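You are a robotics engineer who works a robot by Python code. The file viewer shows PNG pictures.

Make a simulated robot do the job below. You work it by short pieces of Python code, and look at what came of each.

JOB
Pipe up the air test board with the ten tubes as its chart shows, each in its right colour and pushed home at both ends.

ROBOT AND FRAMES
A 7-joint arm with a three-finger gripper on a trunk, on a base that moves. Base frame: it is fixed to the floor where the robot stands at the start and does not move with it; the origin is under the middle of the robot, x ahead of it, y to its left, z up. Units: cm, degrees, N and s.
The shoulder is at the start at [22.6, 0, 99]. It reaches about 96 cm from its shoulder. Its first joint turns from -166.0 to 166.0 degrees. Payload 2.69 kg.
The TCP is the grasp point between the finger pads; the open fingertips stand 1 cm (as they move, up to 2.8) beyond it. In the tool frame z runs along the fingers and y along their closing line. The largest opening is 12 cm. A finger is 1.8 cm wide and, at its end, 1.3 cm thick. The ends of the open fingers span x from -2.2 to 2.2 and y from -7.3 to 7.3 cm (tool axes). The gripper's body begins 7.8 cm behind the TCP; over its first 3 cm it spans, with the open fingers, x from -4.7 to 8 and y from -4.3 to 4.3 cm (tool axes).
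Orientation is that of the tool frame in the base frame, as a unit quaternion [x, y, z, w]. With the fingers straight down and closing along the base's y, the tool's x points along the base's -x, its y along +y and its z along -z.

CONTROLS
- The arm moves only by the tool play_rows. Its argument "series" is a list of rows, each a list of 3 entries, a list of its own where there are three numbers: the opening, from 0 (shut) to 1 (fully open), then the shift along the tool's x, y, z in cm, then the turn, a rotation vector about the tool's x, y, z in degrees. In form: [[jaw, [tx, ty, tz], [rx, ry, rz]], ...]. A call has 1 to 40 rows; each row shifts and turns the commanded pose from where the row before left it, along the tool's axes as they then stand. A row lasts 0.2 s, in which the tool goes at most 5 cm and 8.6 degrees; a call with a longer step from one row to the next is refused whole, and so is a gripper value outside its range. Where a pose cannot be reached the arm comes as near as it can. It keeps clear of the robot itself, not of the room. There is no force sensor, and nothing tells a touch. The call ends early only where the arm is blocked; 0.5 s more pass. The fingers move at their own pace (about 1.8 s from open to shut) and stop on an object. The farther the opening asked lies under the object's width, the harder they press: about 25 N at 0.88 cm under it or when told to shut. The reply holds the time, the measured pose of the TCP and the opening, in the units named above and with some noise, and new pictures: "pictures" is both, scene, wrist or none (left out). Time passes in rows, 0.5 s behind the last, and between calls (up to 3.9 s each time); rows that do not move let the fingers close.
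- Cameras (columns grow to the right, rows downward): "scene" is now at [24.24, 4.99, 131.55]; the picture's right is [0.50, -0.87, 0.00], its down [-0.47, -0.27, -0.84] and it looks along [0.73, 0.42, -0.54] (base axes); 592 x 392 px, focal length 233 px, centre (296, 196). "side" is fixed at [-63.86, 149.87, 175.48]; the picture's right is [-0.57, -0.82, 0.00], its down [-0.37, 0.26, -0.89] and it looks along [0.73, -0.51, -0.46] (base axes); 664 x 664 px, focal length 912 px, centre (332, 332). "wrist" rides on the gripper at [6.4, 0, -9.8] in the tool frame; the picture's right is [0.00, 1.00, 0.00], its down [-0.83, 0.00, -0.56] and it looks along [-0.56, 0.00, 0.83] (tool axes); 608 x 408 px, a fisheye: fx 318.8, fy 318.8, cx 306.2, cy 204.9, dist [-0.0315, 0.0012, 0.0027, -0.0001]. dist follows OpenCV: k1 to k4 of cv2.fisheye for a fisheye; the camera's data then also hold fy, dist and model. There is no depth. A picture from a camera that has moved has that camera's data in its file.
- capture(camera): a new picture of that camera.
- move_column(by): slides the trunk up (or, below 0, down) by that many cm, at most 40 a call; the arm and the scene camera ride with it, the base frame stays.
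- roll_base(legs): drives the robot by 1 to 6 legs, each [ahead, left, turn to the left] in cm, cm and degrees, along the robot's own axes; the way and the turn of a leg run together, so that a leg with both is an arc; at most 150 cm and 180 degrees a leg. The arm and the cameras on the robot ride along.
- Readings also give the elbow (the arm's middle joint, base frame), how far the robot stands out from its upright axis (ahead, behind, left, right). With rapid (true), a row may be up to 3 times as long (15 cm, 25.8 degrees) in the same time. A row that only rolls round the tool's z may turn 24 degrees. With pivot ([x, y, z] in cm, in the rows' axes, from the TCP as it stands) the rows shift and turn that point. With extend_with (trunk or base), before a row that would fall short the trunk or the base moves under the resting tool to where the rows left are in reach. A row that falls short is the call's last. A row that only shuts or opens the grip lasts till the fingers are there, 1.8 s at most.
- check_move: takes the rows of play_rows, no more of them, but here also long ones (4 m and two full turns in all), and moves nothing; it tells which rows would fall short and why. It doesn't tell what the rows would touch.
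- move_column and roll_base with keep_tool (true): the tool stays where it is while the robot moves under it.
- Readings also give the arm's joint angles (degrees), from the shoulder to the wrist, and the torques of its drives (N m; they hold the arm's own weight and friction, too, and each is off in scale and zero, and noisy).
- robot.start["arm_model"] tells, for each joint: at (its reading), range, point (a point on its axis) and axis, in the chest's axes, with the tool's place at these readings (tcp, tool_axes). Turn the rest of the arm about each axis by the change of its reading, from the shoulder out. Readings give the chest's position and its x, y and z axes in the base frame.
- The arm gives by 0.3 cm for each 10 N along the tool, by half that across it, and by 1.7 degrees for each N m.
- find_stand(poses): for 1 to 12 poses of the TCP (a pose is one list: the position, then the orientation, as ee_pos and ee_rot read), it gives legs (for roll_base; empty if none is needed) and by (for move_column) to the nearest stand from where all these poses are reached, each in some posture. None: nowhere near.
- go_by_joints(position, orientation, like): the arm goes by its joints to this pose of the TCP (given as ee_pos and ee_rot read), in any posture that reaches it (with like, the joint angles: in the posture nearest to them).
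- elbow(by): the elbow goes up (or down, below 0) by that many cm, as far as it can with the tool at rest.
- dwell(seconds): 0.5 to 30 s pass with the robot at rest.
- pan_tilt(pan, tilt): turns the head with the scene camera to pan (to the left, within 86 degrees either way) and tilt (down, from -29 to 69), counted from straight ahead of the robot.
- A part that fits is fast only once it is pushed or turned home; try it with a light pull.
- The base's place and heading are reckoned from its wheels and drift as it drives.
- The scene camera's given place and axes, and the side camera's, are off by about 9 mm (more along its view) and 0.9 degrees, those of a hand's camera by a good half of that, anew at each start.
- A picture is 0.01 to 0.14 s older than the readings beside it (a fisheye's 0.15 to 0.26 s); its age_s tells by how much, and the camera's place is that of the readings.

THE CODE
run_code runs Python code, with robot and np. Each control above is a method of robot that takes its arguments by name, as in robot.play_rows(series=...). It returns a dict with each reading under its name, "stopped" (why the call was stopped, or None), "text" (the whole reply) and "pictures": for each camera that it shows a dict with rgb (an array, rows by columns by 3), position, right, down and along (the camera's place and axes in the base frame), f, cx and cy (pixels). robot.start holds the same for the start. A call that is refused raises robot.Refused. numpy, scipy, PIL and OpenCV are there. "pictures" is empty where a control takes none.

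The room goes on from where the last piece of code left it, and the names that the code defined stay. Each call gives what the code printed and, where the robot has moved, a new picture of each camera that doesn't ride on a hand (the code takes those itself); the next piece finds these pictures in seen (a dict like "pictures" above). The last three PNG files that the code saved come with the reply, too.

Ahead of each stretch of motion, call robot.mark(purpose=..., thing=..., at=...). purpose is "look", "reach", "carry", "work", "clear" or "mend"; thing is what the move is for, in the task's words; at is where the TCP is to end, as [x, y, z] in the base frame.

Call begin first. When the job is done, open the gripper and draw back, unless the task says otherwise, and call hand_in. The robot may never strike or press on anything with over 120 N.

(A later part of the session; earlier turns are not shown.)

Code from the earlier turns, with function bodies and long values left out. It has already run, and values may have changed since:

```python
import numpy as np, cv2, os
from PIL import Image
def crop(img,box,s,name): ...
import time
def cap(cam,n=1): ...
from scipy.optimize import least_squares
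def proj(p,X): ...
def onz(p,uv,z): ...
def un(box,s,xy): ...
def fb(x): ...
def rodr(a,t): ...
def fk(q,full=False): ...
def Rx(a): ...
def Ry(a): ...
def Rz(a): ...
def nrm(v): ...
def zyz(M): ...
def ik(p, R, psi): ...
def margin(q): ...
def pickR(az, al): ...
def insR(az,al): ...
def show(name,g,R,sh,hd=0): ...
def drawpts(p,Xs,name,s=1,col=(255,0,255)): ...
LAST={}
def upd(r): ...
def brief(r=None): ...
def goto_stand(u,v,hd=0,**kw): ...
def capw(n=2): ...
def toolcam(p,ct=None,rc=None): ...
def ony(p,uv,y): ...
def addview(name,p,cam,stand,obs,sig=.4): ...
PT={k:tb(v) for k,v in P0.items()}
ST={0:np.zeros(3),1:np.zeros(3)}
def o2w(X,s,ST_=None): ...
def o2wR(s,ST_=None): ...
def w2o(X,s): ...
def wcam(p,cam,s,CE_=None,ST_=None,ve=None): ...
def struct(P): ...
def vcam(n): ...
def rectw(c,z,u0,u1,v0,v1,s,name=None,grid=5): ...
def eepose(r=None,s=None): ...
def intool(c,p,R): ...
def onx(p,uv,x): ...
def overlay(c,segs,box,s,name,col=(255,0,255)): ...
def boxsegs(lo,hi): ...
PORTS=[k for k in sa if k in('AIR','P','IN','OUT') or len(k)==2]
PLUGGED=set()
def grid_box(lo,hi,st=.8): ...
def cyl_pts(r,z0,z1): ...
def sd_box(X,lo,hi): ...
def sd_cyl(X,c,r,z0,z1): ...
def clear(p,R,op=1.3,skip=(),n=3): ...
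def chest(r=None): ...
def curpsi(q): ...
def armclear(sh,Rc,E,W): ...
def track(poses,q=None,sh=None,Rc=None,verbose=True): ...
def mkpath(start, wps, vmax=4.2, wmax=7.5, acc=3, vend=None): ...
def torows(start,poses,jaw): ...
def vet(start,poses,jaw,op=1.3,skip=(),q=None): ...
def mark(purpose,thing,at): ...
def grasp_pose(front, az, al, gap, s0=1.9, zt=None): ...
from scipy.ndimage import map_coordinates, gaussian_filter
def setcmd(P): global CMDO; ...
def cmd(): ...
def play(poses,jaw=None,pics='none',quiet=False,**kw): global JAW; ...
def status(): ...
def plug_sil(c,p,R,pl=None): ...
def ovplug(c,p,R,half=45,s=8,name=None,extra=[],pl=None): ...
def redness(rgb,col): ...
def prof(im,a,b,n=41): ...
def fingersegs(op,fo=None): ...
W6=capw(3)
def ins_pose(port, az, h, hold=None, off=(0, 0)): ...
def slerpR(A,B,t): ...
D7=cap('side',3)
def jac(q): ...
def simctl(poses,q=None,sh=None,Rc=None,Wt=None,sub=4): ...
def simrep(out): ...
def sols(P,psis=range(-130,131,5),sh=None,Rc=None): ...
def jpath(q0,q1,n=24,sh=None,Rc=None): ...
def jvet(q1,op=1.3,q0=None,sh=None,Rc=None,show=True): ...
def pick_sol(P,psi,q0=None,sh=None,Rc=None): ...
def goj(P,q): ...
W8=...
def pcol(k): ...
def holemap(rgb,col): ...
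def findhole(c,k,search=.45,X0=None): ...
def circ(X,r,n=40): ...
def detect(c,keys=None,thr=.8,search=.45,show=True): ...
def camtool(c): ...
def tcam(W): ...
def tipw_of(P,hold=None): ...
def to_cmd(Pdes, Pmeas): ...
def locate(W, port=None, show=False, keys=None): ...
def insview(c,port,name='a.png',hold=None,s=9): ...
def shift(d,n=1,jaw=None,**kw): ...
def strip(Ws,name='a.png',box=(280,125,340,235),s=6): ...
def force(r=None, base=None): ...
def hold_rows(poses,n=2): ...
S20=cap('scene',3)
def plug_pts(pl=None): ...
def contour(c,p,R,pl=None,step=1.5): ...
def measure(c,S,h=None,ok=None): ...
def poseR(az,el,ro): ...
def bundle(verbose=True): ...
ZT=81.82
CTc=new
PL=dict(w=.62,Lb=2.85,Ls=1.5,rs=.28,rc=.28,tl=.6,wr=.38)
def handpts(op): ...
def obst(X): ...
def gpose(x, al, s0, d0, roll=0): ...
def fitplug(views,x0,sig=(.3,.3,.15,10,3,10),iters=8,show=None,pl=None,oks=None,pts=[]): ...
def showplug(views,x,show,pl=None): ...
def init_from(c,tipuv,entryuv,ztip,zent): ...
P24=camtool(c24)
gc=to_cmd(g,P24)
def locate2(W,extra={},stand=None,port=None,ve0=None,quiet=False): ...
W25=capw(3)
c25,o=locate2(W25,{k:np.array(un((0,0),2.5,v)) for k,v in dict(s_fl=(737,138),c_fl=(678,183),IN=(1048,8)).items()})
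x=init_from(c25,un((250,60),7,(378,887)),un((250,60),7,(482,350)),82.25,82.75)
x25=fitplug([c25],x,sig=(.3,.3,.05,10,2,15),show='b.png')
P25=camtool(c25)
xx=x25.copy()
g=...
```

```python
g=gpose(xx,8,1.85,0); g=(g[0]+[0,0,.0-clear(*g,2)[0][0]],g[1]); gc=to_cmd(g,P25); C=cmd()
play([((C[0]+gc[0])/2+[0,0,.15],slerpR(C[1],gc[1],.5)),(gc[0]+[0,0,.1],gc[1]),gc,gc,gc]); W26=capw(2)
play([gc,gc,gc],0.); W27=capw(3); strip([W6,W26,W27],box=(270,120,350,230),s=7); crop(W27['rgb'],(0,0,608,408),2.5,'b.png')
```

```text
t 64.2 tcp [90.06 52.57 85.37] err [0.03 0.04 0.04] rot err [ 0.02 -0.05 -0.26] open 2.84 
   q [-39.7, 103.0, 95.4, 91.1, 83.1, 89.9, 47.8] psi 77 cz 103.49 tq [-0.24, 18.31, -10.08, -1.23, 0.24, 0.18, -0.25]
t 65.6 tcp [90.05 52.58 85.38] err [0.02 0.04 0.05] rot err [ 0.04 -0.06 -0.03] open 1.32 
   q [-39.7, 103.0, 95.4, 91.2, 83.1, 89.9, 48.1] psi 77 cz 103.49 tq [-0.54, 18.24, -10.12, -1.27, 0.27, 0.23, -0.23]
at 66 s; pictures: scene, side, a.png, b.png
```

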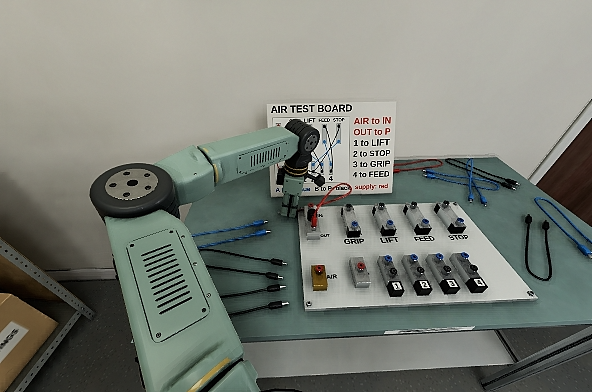

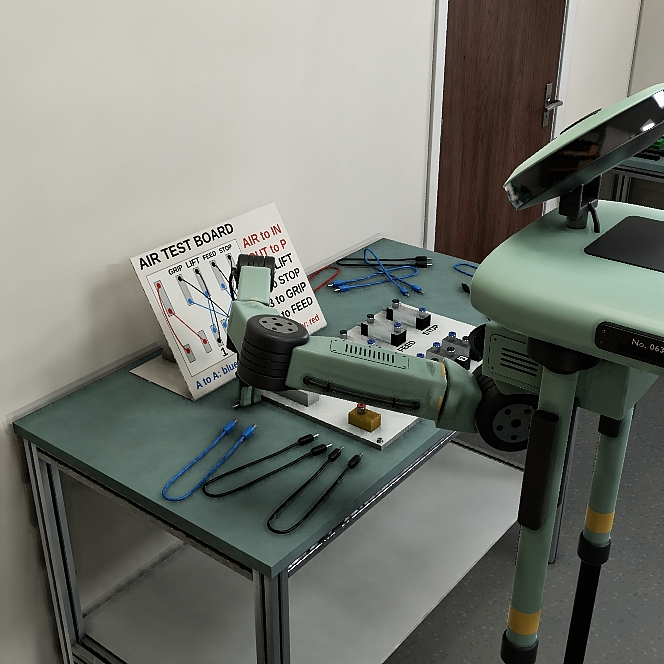

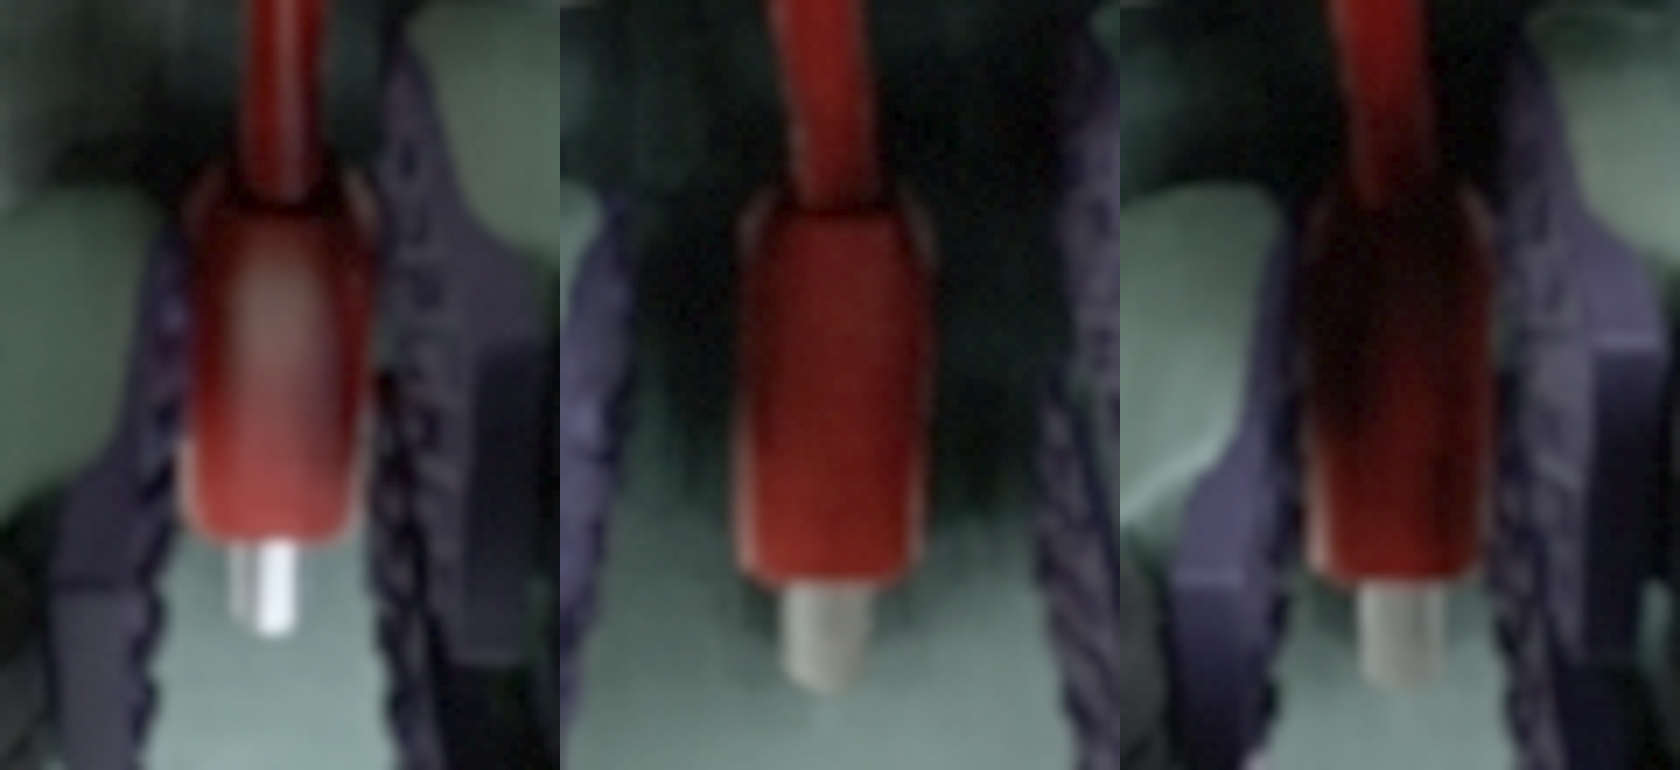

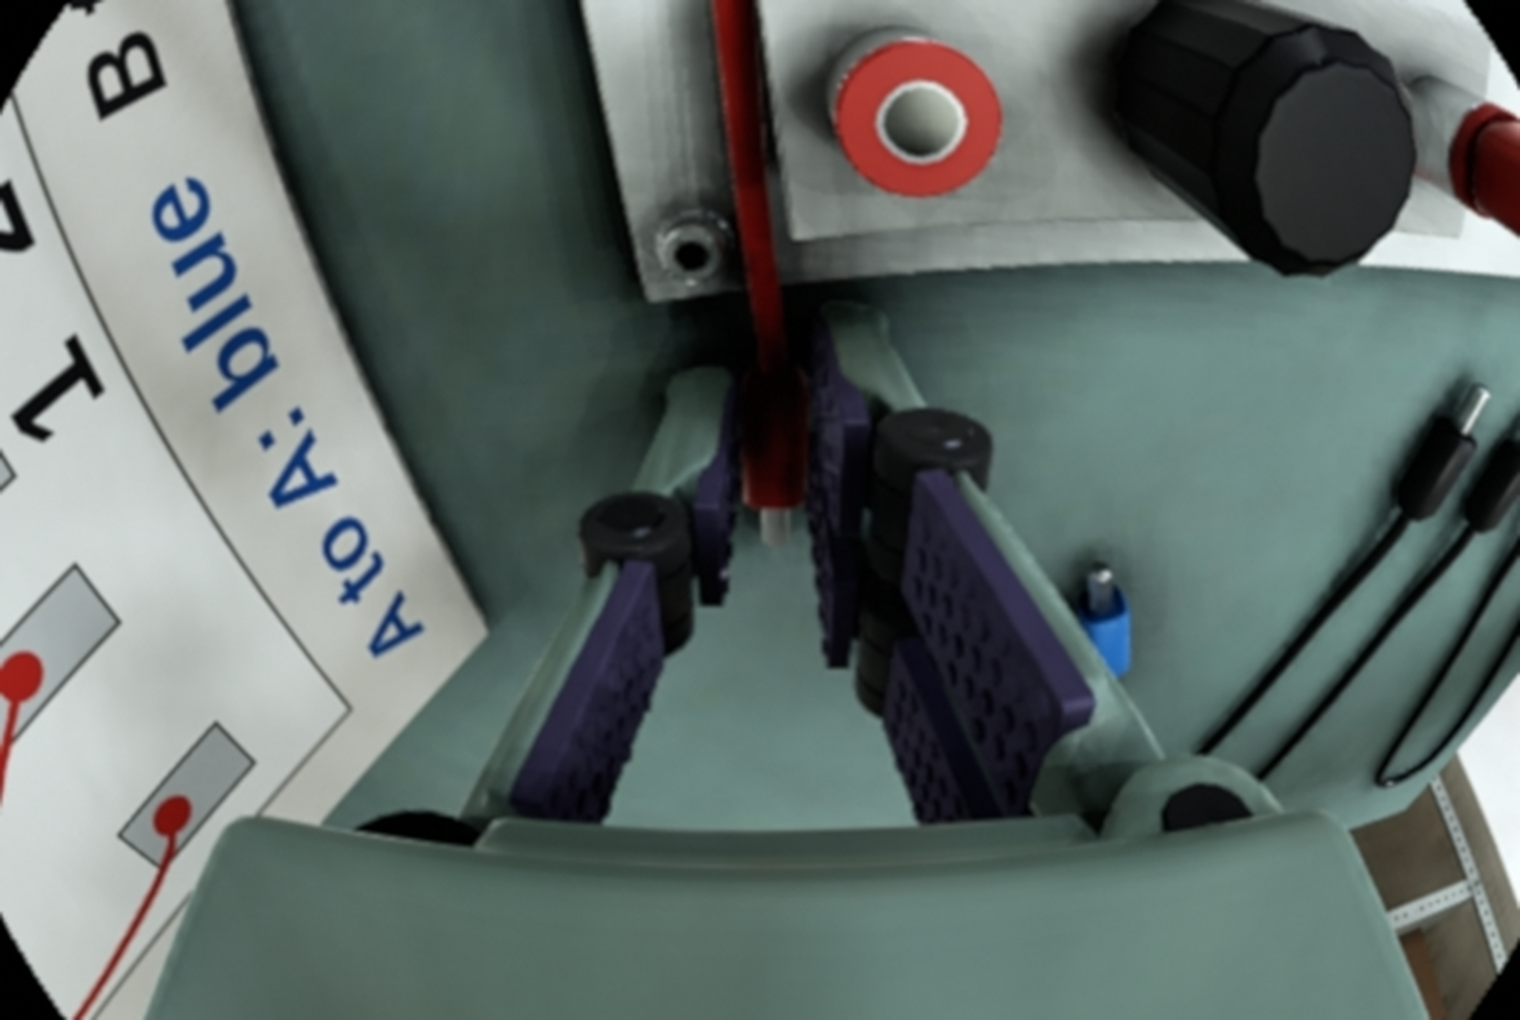

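```python
TC=tcam(W6)
def rows_of(W,x0=309,lo=140,hi=225):
    im=W['rgb'].astype(float)[lo:hi,x0-2:x0+3].mean(1); return lo,im
# reference: first grasp, plug flat on the table
pR=np.array([95.3,66.26,85.53]); 
c6=wcam(W6,'wrist',1); p6,R6=camtool(c6); print('ref tool z',p6[2],'ee 85.52'); p6=p6.copy(); p6[2]=85.52
cref=dict(c6); cref['position']=p6+R6@CTc
REF=dict(tip=(308.9,209.6),front=(308.9,196.8),rim=(309.5,149.6))
HF=dict(tip=.24,front=.59,rim=.36)
Xr={k:onz(cref,REF[k],ZT+.62+HF[k]) for k in REF}; ar=nrm((Xr['tip']-Xr['rim'])*[1,1,0]); org=Xr['tip']-ar*(PL['Ls']-.02)
FEAT={k:np.array([(Xr[k]-org)@ar,0,HF[k]]) for k in REF}; print(FEAT)
def holdR(al,yaw=0): return pickR(0,al).T@Rz(yaw)
def fithold(obs,al0,sal,plane=None,z0=None,sz=.3):
    # obs: pixels of tip, front, rim; plane: (tool pose, height of the front's centre, sigma)
    def f(y):
        R=holdR(y[3],y[4]); r=[(proj(TC,y[:3]+R@FEAT[k])-obs[k])/.35 for k in obs]; r.append([(y[3]-al0)/sal,y[4]/3])
        if plane is not None: r.append([((plane[0][0]+plane[0][1]@y[:3])[2]-plane[1])/plane[2]])
        if z0 is not None: r.append([(y[2]-z0)/sz])
        return np.concatenate(r)
    s=least_squares(f,[-1.9,-.05,3.6,al0,0]); y=s.x; print('hold',y,'+-',np.sqrt(np.diag(np.linalg.inv(s.jac.T@s.jac))),'res',s.fun)
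    return y[:3],holdR(y[3],y[4])
H0=fithold({k:np.array(v) for k,v in REF.items()},15,2,((p6,R6),ZT+.62,.03))
c27,o=locate2(W27,{k:np.array(un((0,0),2.5,v)) for k,v in dict(s_fl=(690,255),c_fl=(648,302)).items()}); P27=camtool(c27); print(P27[0],eepose()[0])
P27=(P27[0]*[1,1,0]+[0,0,85.35],P27[1])
ob={k:np.array(un((270,120),7,v)) for k,v in dict(tip=(1400-1120,690),front=(1400-1120,582),rim=(1397-1120,212)).items()}
HOLD=fithold(ob,12,4,(P27,ZT+.64,.06))
Image.fromarray(np.hstack([ovplug(tcam(W8),*H0,45,8),ovplug(tcam(W27),*HOLD,45,8)])).save('a.png')
for az in(-90,-80,-70,-60,-45):
    e=ins_pose('P',az,-1.5); S_=sols(e,range(40,100,10)); print(az,clear(*e),[(s[1],np.round(s[0]).astype(int).tolist()) for s in S_ if s[0][5]>0][:3])
```

```text
ref tool z 85.55324987255055 ee 85.52
{'tip': array([1.48, 0.  , 0.24]), 'front': array([0.05, 0.  , 0.59]), 'rim': array([-2.88,  0.  ,  0.36])}
hold [-1.86 -0.08  3.68 14.88  0.12] +- [0.03 0.01 0.04 0.5  0.32] res [-0.26 -0.01  0.35 -0.   -0.1   0.01 -0.06  0.04  0.  ]
seen ['s_fl', 'c_fl'] corr [ 0.03 -0.18  0.01  0.07  0.02  0.02] res 0.84
[90.01 52.41 85.08] [90.05 52.58 85.38]
hold [-1.93 -0.06  3.17  7.33  0.83] +- [0.05 0.01 0.07 0.66 0.31] res [ 0.08  0.29 -0.15 -0.79  0.06  0.43 -1.17  0.28  0.29]
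-90 [(-0.19, 'pair', 'P'), (0.17, 'panel', 'blk'), (0.8, 'box', 'AIR')] [(50, [-65, 116, 126, 132, -41, 45, 149]), (60, [-70, 108, 120, 132, -29, 40, 138]), (70, [-74, 100, 115, 132, -14, 36, 124])]
-80 [(-0.19, 'pair', 'P'), (0.18, 'panel', 'blk'), (0.9, 'box', 'AIR')] [(50, [-69, 116, 127, 140, -56, 38, 163]), (60, [-74, 108, 121, 140, -44, 31, 153]), (70, [-79, 100, 117, 140, -26, 26, 137])]
-70 [(-0.19, 'pair', 'P'), (0.21, 'panel', 'blk'), (1.21, 'box', 'AIR')] []
-60 [(-0.19, 'pair', 'P'), (0.64, 'panel', 'blk'), (1.81, 'box', 'AIR')] []
-45 [(-0.19, 'pair', 'P'), (1.17, 'pair', 'blk'), (2.89, 'panel', 'board')] []
at 66 s; pictures: a.png
```

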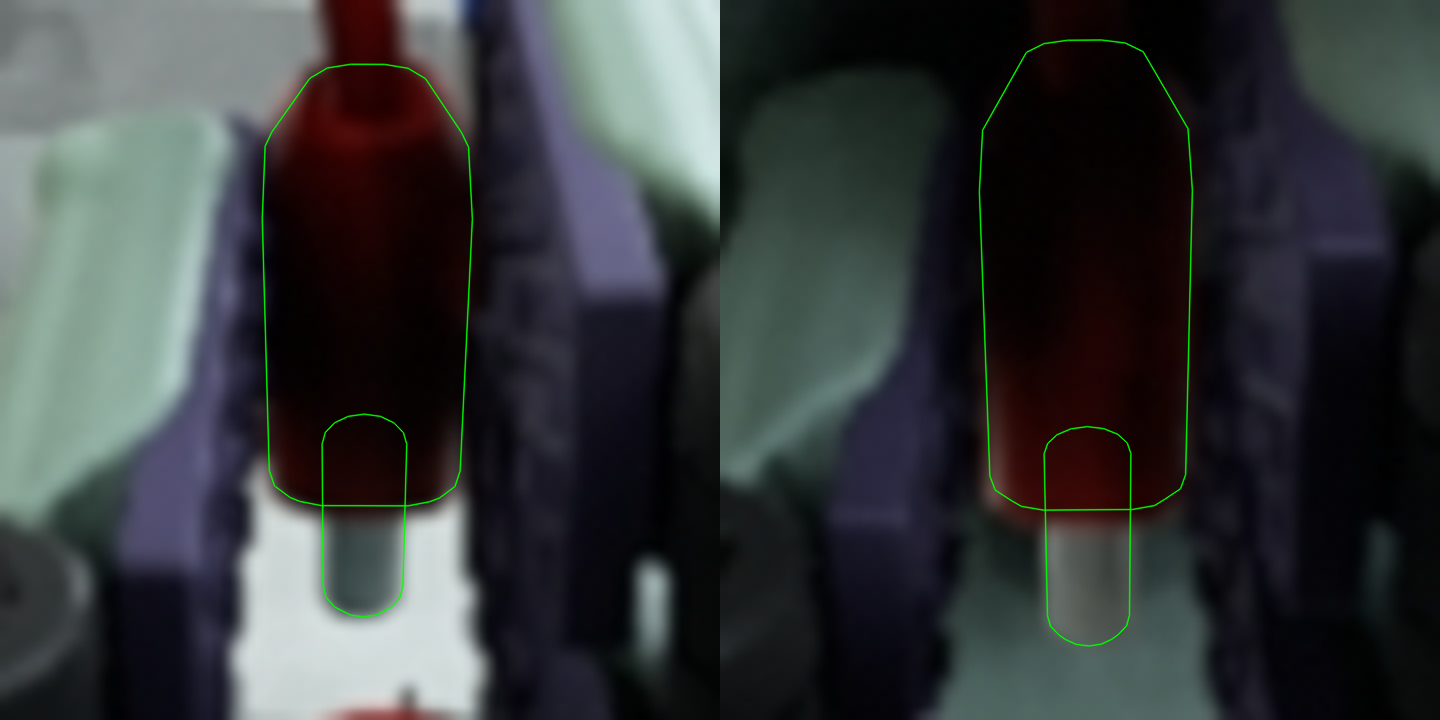

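```python
HOLD=fithold(ob,8,2,((P27[0]*[1,1,0]+[0,0,85.33],P27[1]),ZT+.62,.06))
C=cmd(); e=ins_pose('P',-86,3.0)
up=(np.array([86,55,101.]),slerpR(C[1],e[1],.2)); path=mkpath(C,[(C[0]+[0,.5,3],C[1]),up]); so=simctl(path); simrep(so)
q1=pick_sol(e,66,so[-1][0]); h,a,J=jvet(q1,q0=so[-1][0])
mark('carry','red tube, second end to P',ins_pose('P',-86,-1.5)[0])
play(path); q1=pick_sol(e,66); h,a,J=jvet(q1)
if h[0][0]>1.5 and a[0]>3:
    goj(e,q1); play([e],quiet=True)
    W28=capw(3); S28=cap('scene',3); D28=cap('side',3)
    crop(W28['rgb'],(0,0,608,408),2.5,'a.png');crop(D28['rgb'],(200,270,460,470),5,'b.png');crop(S28['rgb'],(260,150,460,320),6,'c.png')
```

```text
hold [-1.93 -0.06  3.18  7.28  0.83] +- [0.04 0.01 0.06 0.64 0.31] res [ 0.08  0.34 -0.15 -0.79  0.06  0.39 -0.36  0.28  0.25]
  end q [-53. 107.  76.  91.  65.  96.  53.] psi 87 min margin 15.5 max step 5 arm (14.8, 'OUTplug') err 0.01
to q [-78. 107. 111. 137. -26.  34. 129.] hand ((2.53, 'single', 'OUTplug'), 6) arm (11.4, 'table')
  tip path [86 54 98] [82 50 95] [77 46 94] [73 43 93] [70 40 94] [68 38 94] [67 37 95] [67 36 94] [67 36 93]
t 67.5 tcp [ 85.82  55.01 101.03] err [-0.18  0.01  0.03] rot err [0.04 0.03 0.14] open 1.32 
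   q [-53.4, 107.4, 76.0, 91.4, 64.6, 95.7, 53.5] psi 87 cz 103.48 tq [-0.18, 15.85, -10.34, -1.41, -0.22, -0.28, -0.17]
to q [-78. 107. 111. 137. -26.  34. 129.] hand ((2.55, 'single', 'OUTplug'), 6) arm (11.4, 'table')
  tip path [86 55 98] [82 50 95] [77 47 94] [73 43 93] [70 40 94] [68 38 94] [67 37 95] [67 36 94] [67 36 93]
t 70.3 tcp [67.11 39.29 93.92] err [-0.04 -0.02  0.11] rot err [-0.3   0.08 -0.  ] open 1.32 
   q [-78.6, 104.6, 109.0, 137.2, -20.8, 33.3, 123.6] psi 69 cz 103.42 tq [0.03, 10.1, -9.04, 1.64, -0.73, 1.08, -0.25]
at 71 s; pictures: scene, side, a.png, b.png, c.png
```

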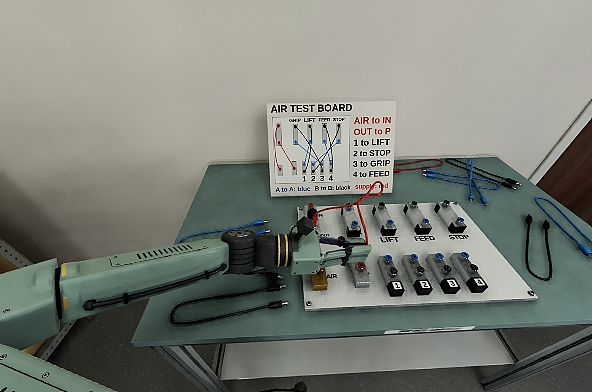

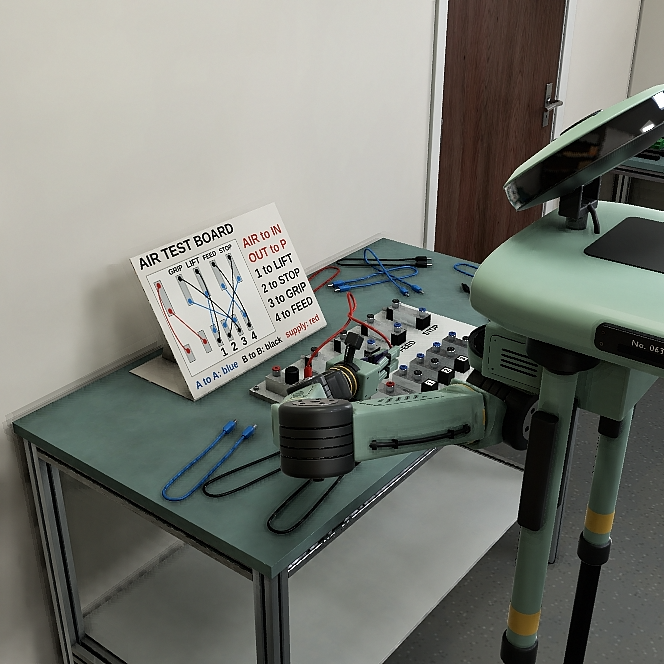

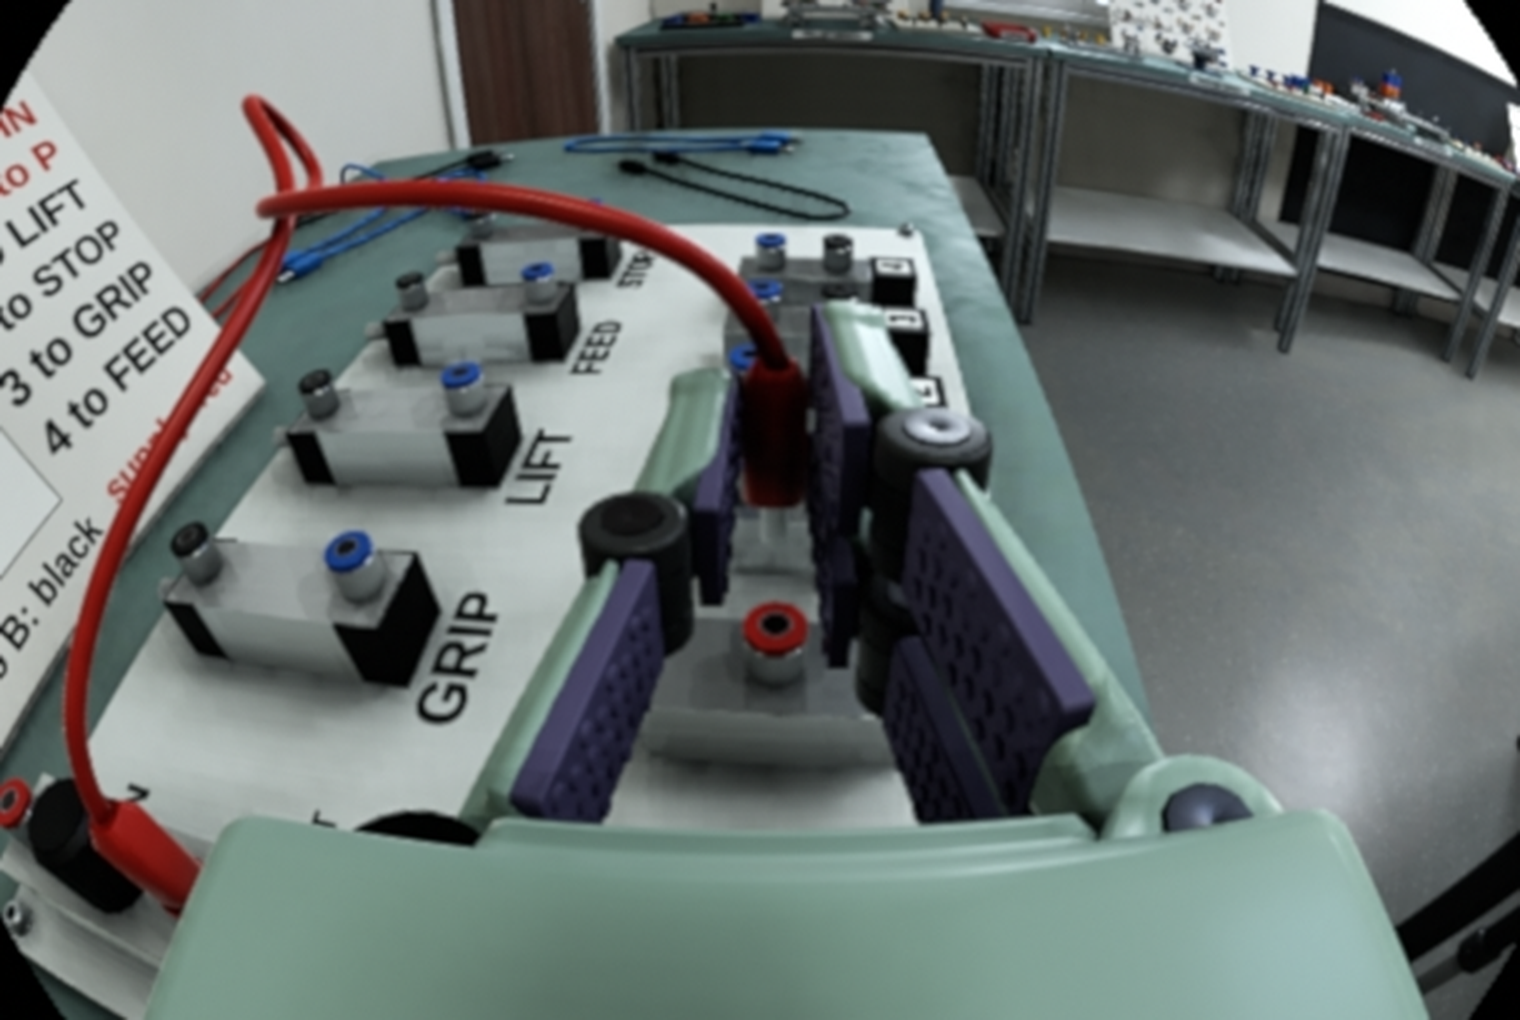

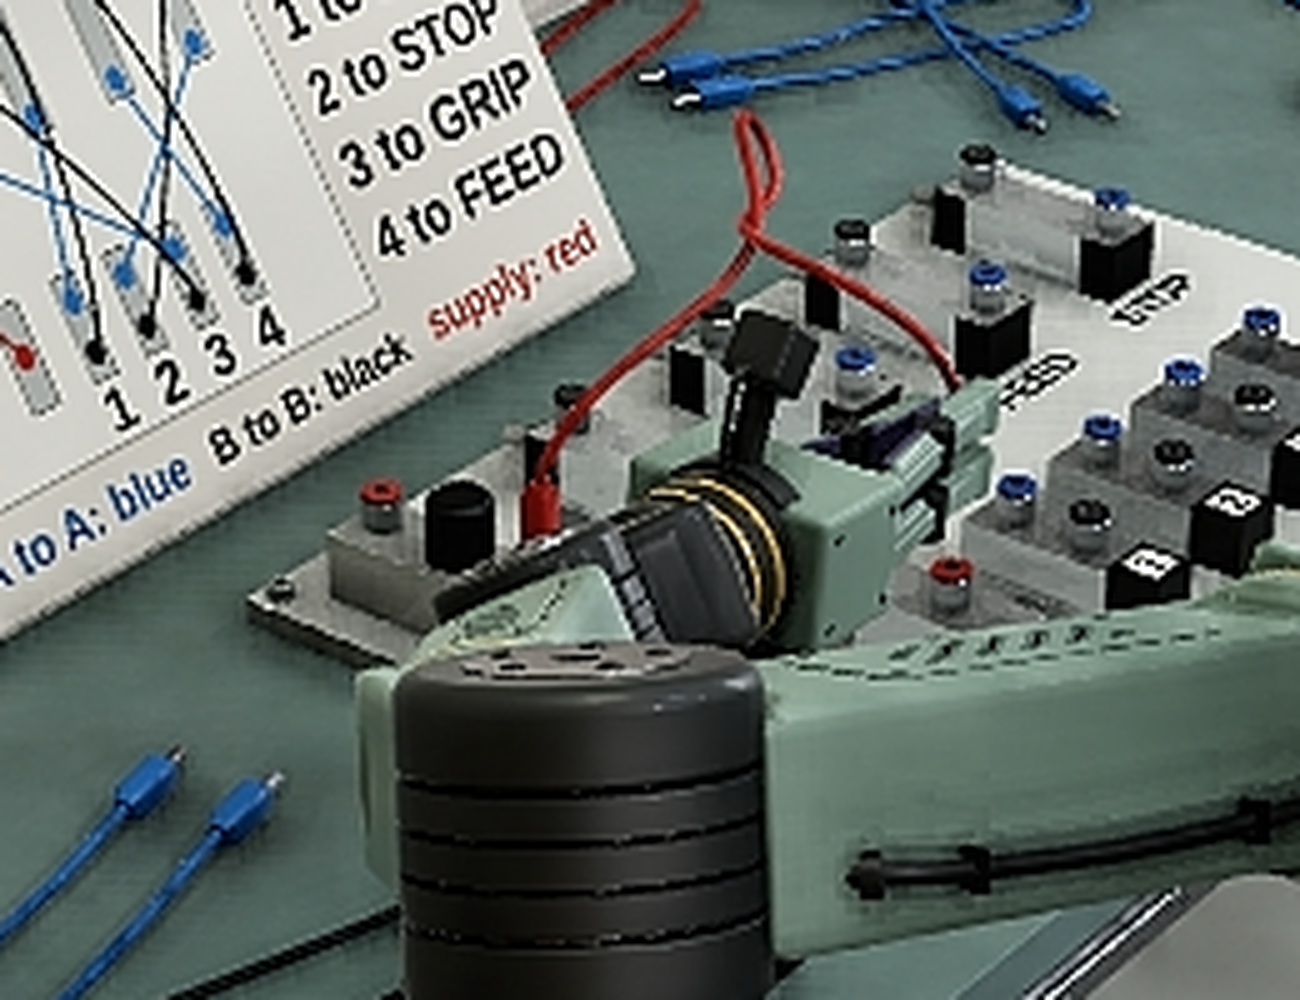

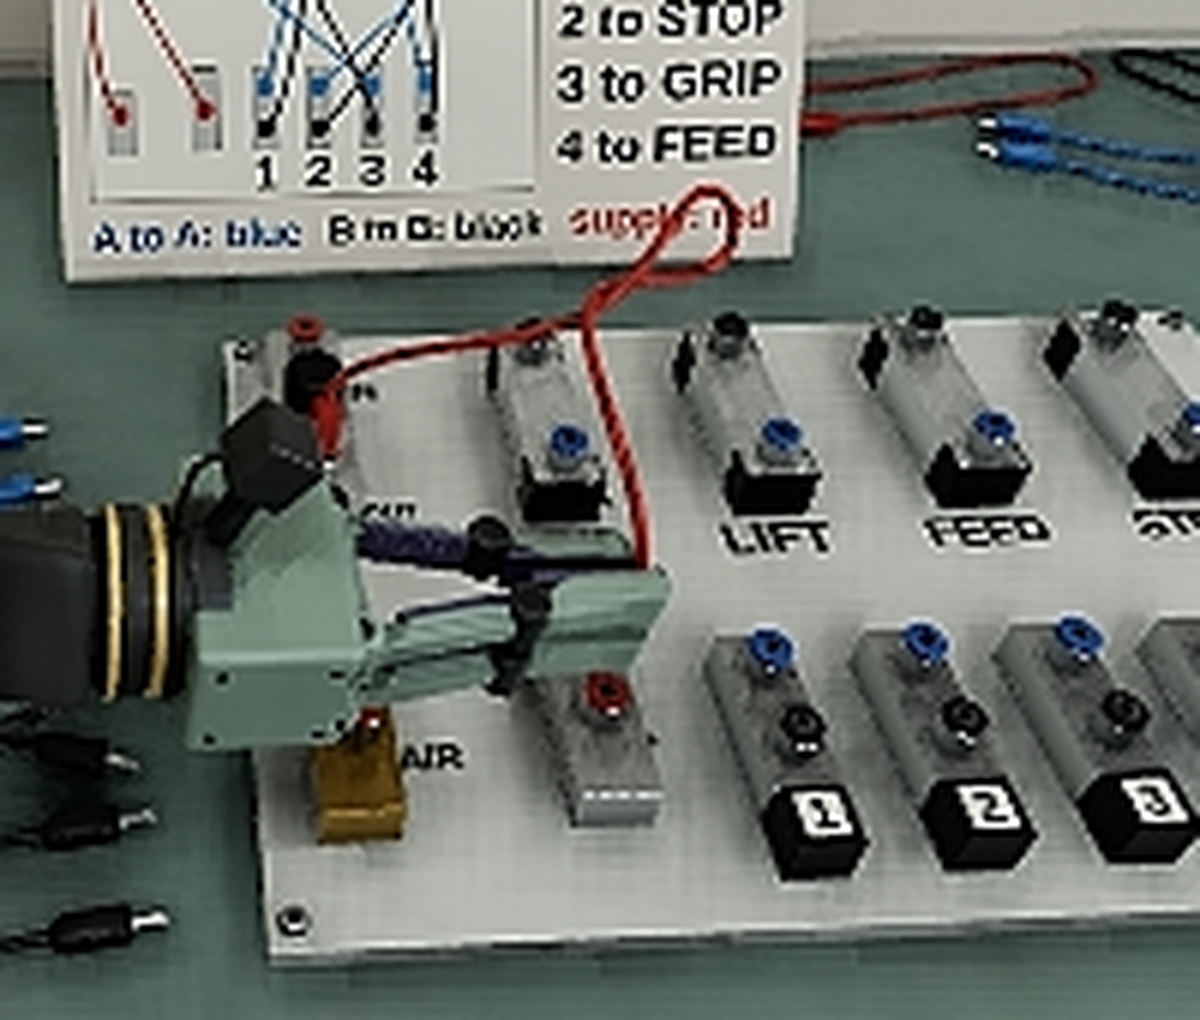

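```python
def hat(v):
    v=np.asarray(v); H=np.zeros(v.shape[:-1]+(3,3)); H[...,0,1]=-v[...,2];H[...,0,2]=v[...,1];H[...,1,0]=v[...,2];H[...,1,2]=-v[...,0];H[...,2,0]=-v[...,1];H[...,2,1]=v[...,0]; return H
def expm3(w):
    t=np.linalg.norm(w,axis=-1)[...,None,None]+1e-12; K=hat(w)/t; return np.eye(3)+np.sin(t)*K+(1-np.cos(t))*K@K
def log3(R):
    v=np.stack([R[...,2,1]-R[...,1,2],R[...,0,2]-R[...,2,0],R[...,1,0]-R[...,0,1]],-1)/2; s=np.linalg.norm(v,axis=-1); c=(np.trace(R,axis1=-2,axis2=-1)-1)/2
    return v*(np.arctan2(s,c)/(s+1e-12))[...,None]
SG0=np.array([50,-42,76.]); SGS=.4
def build_sdf():
    global SDF
    g=[SG0[i]+SGS*np.arange(n) for i,n in enumerate((186,330,90))]; SDF=np.zeros((186,330,90),np.float32)
    for k,z in enumerate(g[2]):
        X=np.stack(np.broadcast_arrays(g[0][:,None],g[1][None,:],z),-1).reshape(-1,3); SDF[:,:,k]=np.min(list(obst(X).values()),0).reshape(186,330)
_pl=set(PLUGGED); PLUGGED.clear(); t0=time.time(); build_sdf(); PLUGGED.update(_pl); print('sdf',time.time()-t0)
OFFS=np.array([[0,0,0],[.15,0,0],[-.15,0,0],[0,.15,0],[0,-.15,0],[0,0,.15],[0,0,-.15]])
def sdf(X,extra=None):
    Y=(X[:,None]+OFFS).reshape(-1,3); d=map_coordinates(SDF,((Y-SG0)/SGS).T,order=1,mode='constant',cval=5.)
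    if extra is not None: d=np.minimum(d,extra(Y))
    d=d.reshape(-1,7); g=d[:,1::2]-d[:,2::2]; return d[:,0],g/(np.linalg.norm(g,axis=1,keepdims=True)+1e-9)
RP=dict(Lg=9.,gam=1.,Wp=10.,mu=.6)
NS=24; TL=44.4; SL=TL/NS
def rest_headings():
    s=(np.arange(NS)+.5)*SL; d=np.abs(s-TL/2); b=3.9
    h=np.where(d<b,90*d/b,90.); h=h+np.where(d>=b,np.interp(d,[b,9,17,TL/2],[0,.5,3.,1]),0)
    return np.r_[0,90+np.sign(s-TL/2)*h,180]
class Rod:
    # plug 1 is placed; bodies' x axes run from plug 1 to plug 2. side=+1: the U turns left as seen from above, going from plug 1
    def __init__(s,p1,R1,side):
        h=rest_headings()*side; B=R1@Rz(180); s.R=np.array([B@Rz(a) for a in h]); s.Q0=s.R[:-1].transpose(0,2,1)@s.R[1:]; s.p1=np.array(p1,float); s.N=np.zeros(NS+1+len(s.PP)); s.log=[]
    PP=np.array([[x,y,z] for x in(.55,2.6) for y in(-.36,.36) for z in(-.36,.36)]+[[4.1,0,0],[1.7,0,0]])
    def copy(s):
        import copy; return copy.deepcopy(s)
    def pts(s):
        x0=s.p1+s.R[0][:,0]*PL['Lb']; X=np.vstack([x0,x0+np.cumsum(s.R[1:-1,:,0]*SL,0)]); return np.vstack([X,X[-1]+s.PP@s.R[-1].T])
    def end(s):
        X=s.pts(); return X[NS]+s.R[-1][:,0]*PL['Lb'],s.R[-1]
    def step(s,P1=None,P2=None,its=4,visc=.15,extra=None,others=None):
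        Xp=s.pts(); EI=RP['Lg']**3; n=NS+1; M=len(Xp)
        if P1 is not None: s.p1=np.array(P1[0],float); s.R[0]=P1[1]@Rz(180)
        wt=np.r_[SL/2,np.full(NS-1,SL),SL/2,np.zeros(len(s.PP)-1),RP['Wp']]; kc=1500.; K=np.diag([RP['gam'],1,1])*EI/SL
        mask=np.zeros((M,n)); mask[:NS+1,:NS]=np.tril(np.ones((NS+1,NS)),-1); mask[NS+1:,:]=1
        for it in range(its):
            X=s.pts(); arm=np.zeros((M,n,3)); arm[:,:NS]=s.R[1:-1,:,0]*SL; arm[NS+1:,NS]=s.PP@s.R[-1].T
            J=(-hat(arm)*mask[...,None,None]).transpose(0,2,1,3).reshape(M,3,3*n)
            W=np.zeros((M,3,3)); g=np.zeros((M,3)); g[:,2]+=wt; dX=X-Xp
            W+=np.eye(3)*(visc*wt+.01)[:,None,None]; g+=dX*(visc*wt+.01)[:,None]
            d,nr=sdf(X,extra); pen=.26-d; act=pen>-.03; act[:2]=False
            if P2 is not None: act[NS-1:]=False
            pen=np.clip(pen,-.03,.25); NN=nr[:,:,None]*nr[:,None,:]; W+=NN*(kc*act*np.where(pen>0,1,.3))[:,None,None]; f=kc*np.maximum(pen,0)*act; g-=nr*f[:,None]
            s.N=.6*s.N+.4*np.minimum(f,60)
            dt=dX-nr*(dX*nr).sum(1,keepdims=True); kf=RP['mu']*s.N*act/np.maximum(np.linalg.norm(dt,axis=1),.03); W+=(np.eye(3)-NN)*kf[:,None,None]; g+=dt*kf[:,None]
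            if P2 is not None:
                T=P2[0]-P2[1][:,0]*PL['Lb']+s.PP@P2[1].T; W[NS+1:]+=np.eye(3)*3000; g[NS+1:]+=3000*(X[NS+1:]-T)
            Jf=J.reshape(-1,3*n); H=Jf.T@(W@J).reshape(-1,3*n); G=Jf.T@g.ravel()
            # tube against itself and other tubes
            A=X[:NS];Dv=X[1:NS+1]-A; mid=A+Dv/2
            Bs=[(A,Dv,True)]+([(others[0],others[1],False)] if others is not None else [])
            for B,Dw,own in Bs:
                dm=np.linalg.norm(mid[:,None]-(B+Dw/2)[None],axis=-1); ii,jj=np.nonzero(dm<SL+.9)
                for i,j in zip(ii,jj):
                    if own and j<i+3: continue
                    r=A[i]-B[j]; a=Dv[i]@Dv[i];e=Dw[j]@Dw[j];b=Dv[i]@Dw[j];c=Dv[i]@r;ff=Dw[j]@r
                    u=min(1,max(0,(b*ff-c*e)/(a*e-b*b+1e-6))); v=min(1,max(0,(b*u+ff)/e)); u=min(1,max(0,(b*v-c)/a))
                    w=r+u*Dv[i]-v*Dw[j]; L=np.linalg.norm(w)+1e-9
                    if L<.85:
                        jr=(w/L)@((1-u)*J[i]+u*J[i+1]-(((1-v)*J[j]+v*J[j+1]) if own else 0)); H+=600*np.outer(jr,jr); G-=600*(.85-L)*jr
            r=log3(s.Q0.transpose(0,2,1)@s.R[:-1].transpose(0,2,1)@s.R[1:]); Rr=s.R[1:]; KW=Rr@K@Rr.transpose(0,2,1); m=(Rr@(r@K)[...,None])[...,0]
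            H4=H.reshape(n,3,n,3); G=G.reshape(n,3); idx=np.arange(n)
            H4[idx,:,idx,:]+=KW+np.eye(3)*EI/SL*.03; G+=m; G[:-1]-=m[1:]; H4[idx[:-1],:,idx[:-1],:]+=KW[1:]; H4[idx[:-1],:,idx[1:],:]-=KW[1:]; H4[idx[1:],:,idx[:-1],:]-=KW[1:]
            w=-np.linalg.solve(H,G.ravel()); mv=np.abs(Jf@w).max(); w*=min(1,.4/(mv+1e-9)); s.R[1:]=expm3(w.reshape(n,3))@s.R[1:]
        return np.abs(s.pts()-Xp).max()
    def follow(s,poses,which=1,extra=None,others=None,hand=None,settle=40):
        for P in poses:
            A=(s.p1.copy(),s.R[0]@Rz(180)) if which==1 else s.end(); rv=log3(A[1].T@P[1])
            n=int(max(np.linalg.norm(P[0]-A[0])/.4,np.linalg.norm(rv)/.04))+1
            for t in np.arange(1,n+1)/n:
                Q=(A[0]+(P[0]-A[0])*t,A[1]@expm3(rv*t)); ex=extra
                if hand is not None:
                    Rt=Q[1]@hand[1].T; pt=Q[0]-Rt@hand[0]; ex=lambda Y:np.minimum(handsdf((Y-pt)@Rt),extra(Y) if extra else 9)
                s.step(*((Q,None) if which==1 else (None,Q)),extra=ex,others=others)
            s.log.append(s.pts())
        for i in range(settle):
            if s.step(*((None,None) if which==1 else (None,poses[-1])),extra=ex,others=others,visc=.05)<.01: break
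        return s
def handsdf(Y):
    return np.min([sd_box(Y,[-2.7,-4.3,-26],[2.7,4.3,-7.8]),sd_box(Y,[2.7,-1.4,-13],[8.2,1.4,-8.6]),sd_box(Y,[-2.2,.6,-7.8],[2.2,2.2,3.1]),sd_box(Y,[-.9,-2.2,-7.8],[.9,.6,1.8]),sd_box(Y,[-.9,-1.9,0],[.9,-.7,3.1])],0)
def plugpose(P,hold): return P[0]+P[1]@hold[0],P[1]@hold[1]
# replay of the first tube
g1=(p6,R6); e1=ins_pose('OUT',-80,-1.5,H0); mid1=camtool(vcam('W7'))
tr1=[(g1[0]+[-.3,0,3],g1[1]),mid1]; tr2=[(p,R) for p,R,_,_ in jpath([-59.6,104.8,84.2,85.5,62.7,85,-7.8],[-76.5,108,106.8,114.5,-11.2,45.7,106.3],10)][1:]+[e1]
def replay1():
    r=Rod(*plugpose(g1,H0),-1); r.follow([plugpose(P,H0) for P in tr1],hand=H0); A=r.copy(); r.follow([plugpose(P,H0) for P in tr2],hand=H0); return A,r
def drawrods(c,rods,box,s,name=None):
    im=overlay(c,[],box,s,None); cols=[(0,255,0),(255,255,0),(0,255,255),(255,0,255),(255,128,0),(255,255,255)]
    for r,col in zip(rods,cols*3):
        X=r.pts(); X=np.vstack([r.p1,X[:NS+1],X[-2]]); q=(proj(c,X)+.5-box[:2])*s; cv2.polylines(im,[np.round(q*8).astype(np.int32)],False,col,1,cv2.LINE_AA,3)
    if name: Image.fromarray(im).save(name)
    return im
r0=Rod(*plugpose(g1,H0),-1); print(r0.end()[0],r0.pts()[NS//2])
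As=[];Bs=[]
for Lg in(7,9,11.5):
    RP['Lg']=Lg; t0=time.time(); A,B=replay1(); As.append(A);Bs.append(B); print(Lg,A.end()[0],B.end()[0],B.end()[1][:,0],B.pts()[NS//2],time.time()-t0)
drawrods(wcam(D7,'side',0),As,(80,270,320,470),5,'a.png');drawrods(wcam(S20,'scene',1),Bs,(240,140,400,260),8,'b.png');drawrods(vcam('W19'),Bs,(0,0,608,408),2,'c.png');
```

```text
sdf 20.650437355041504
[92.85 61.95 82.43] [116.42  65.02  82.44]
7 [91.31 62.08 82.44] [92.19 54.09 82.61] [-0.82 -0.57  0.03] [87.37 61.26 82.07] 0.41501760482788086
9 [89.65 60.39 82.56] [94.83 68.52 82.59] [-0.45  0.89 -0.  ] [100.75  47.56  87.87] 0.4798240661621094
11.5 [87.64 56.77 82.58] [86.5  59.1  82.74] [-0.98  0.17  0.07] [100.6   49.91  90.47] 0.4897902011871338
at 71 s; pictures: a.png, b.png, c.png
```

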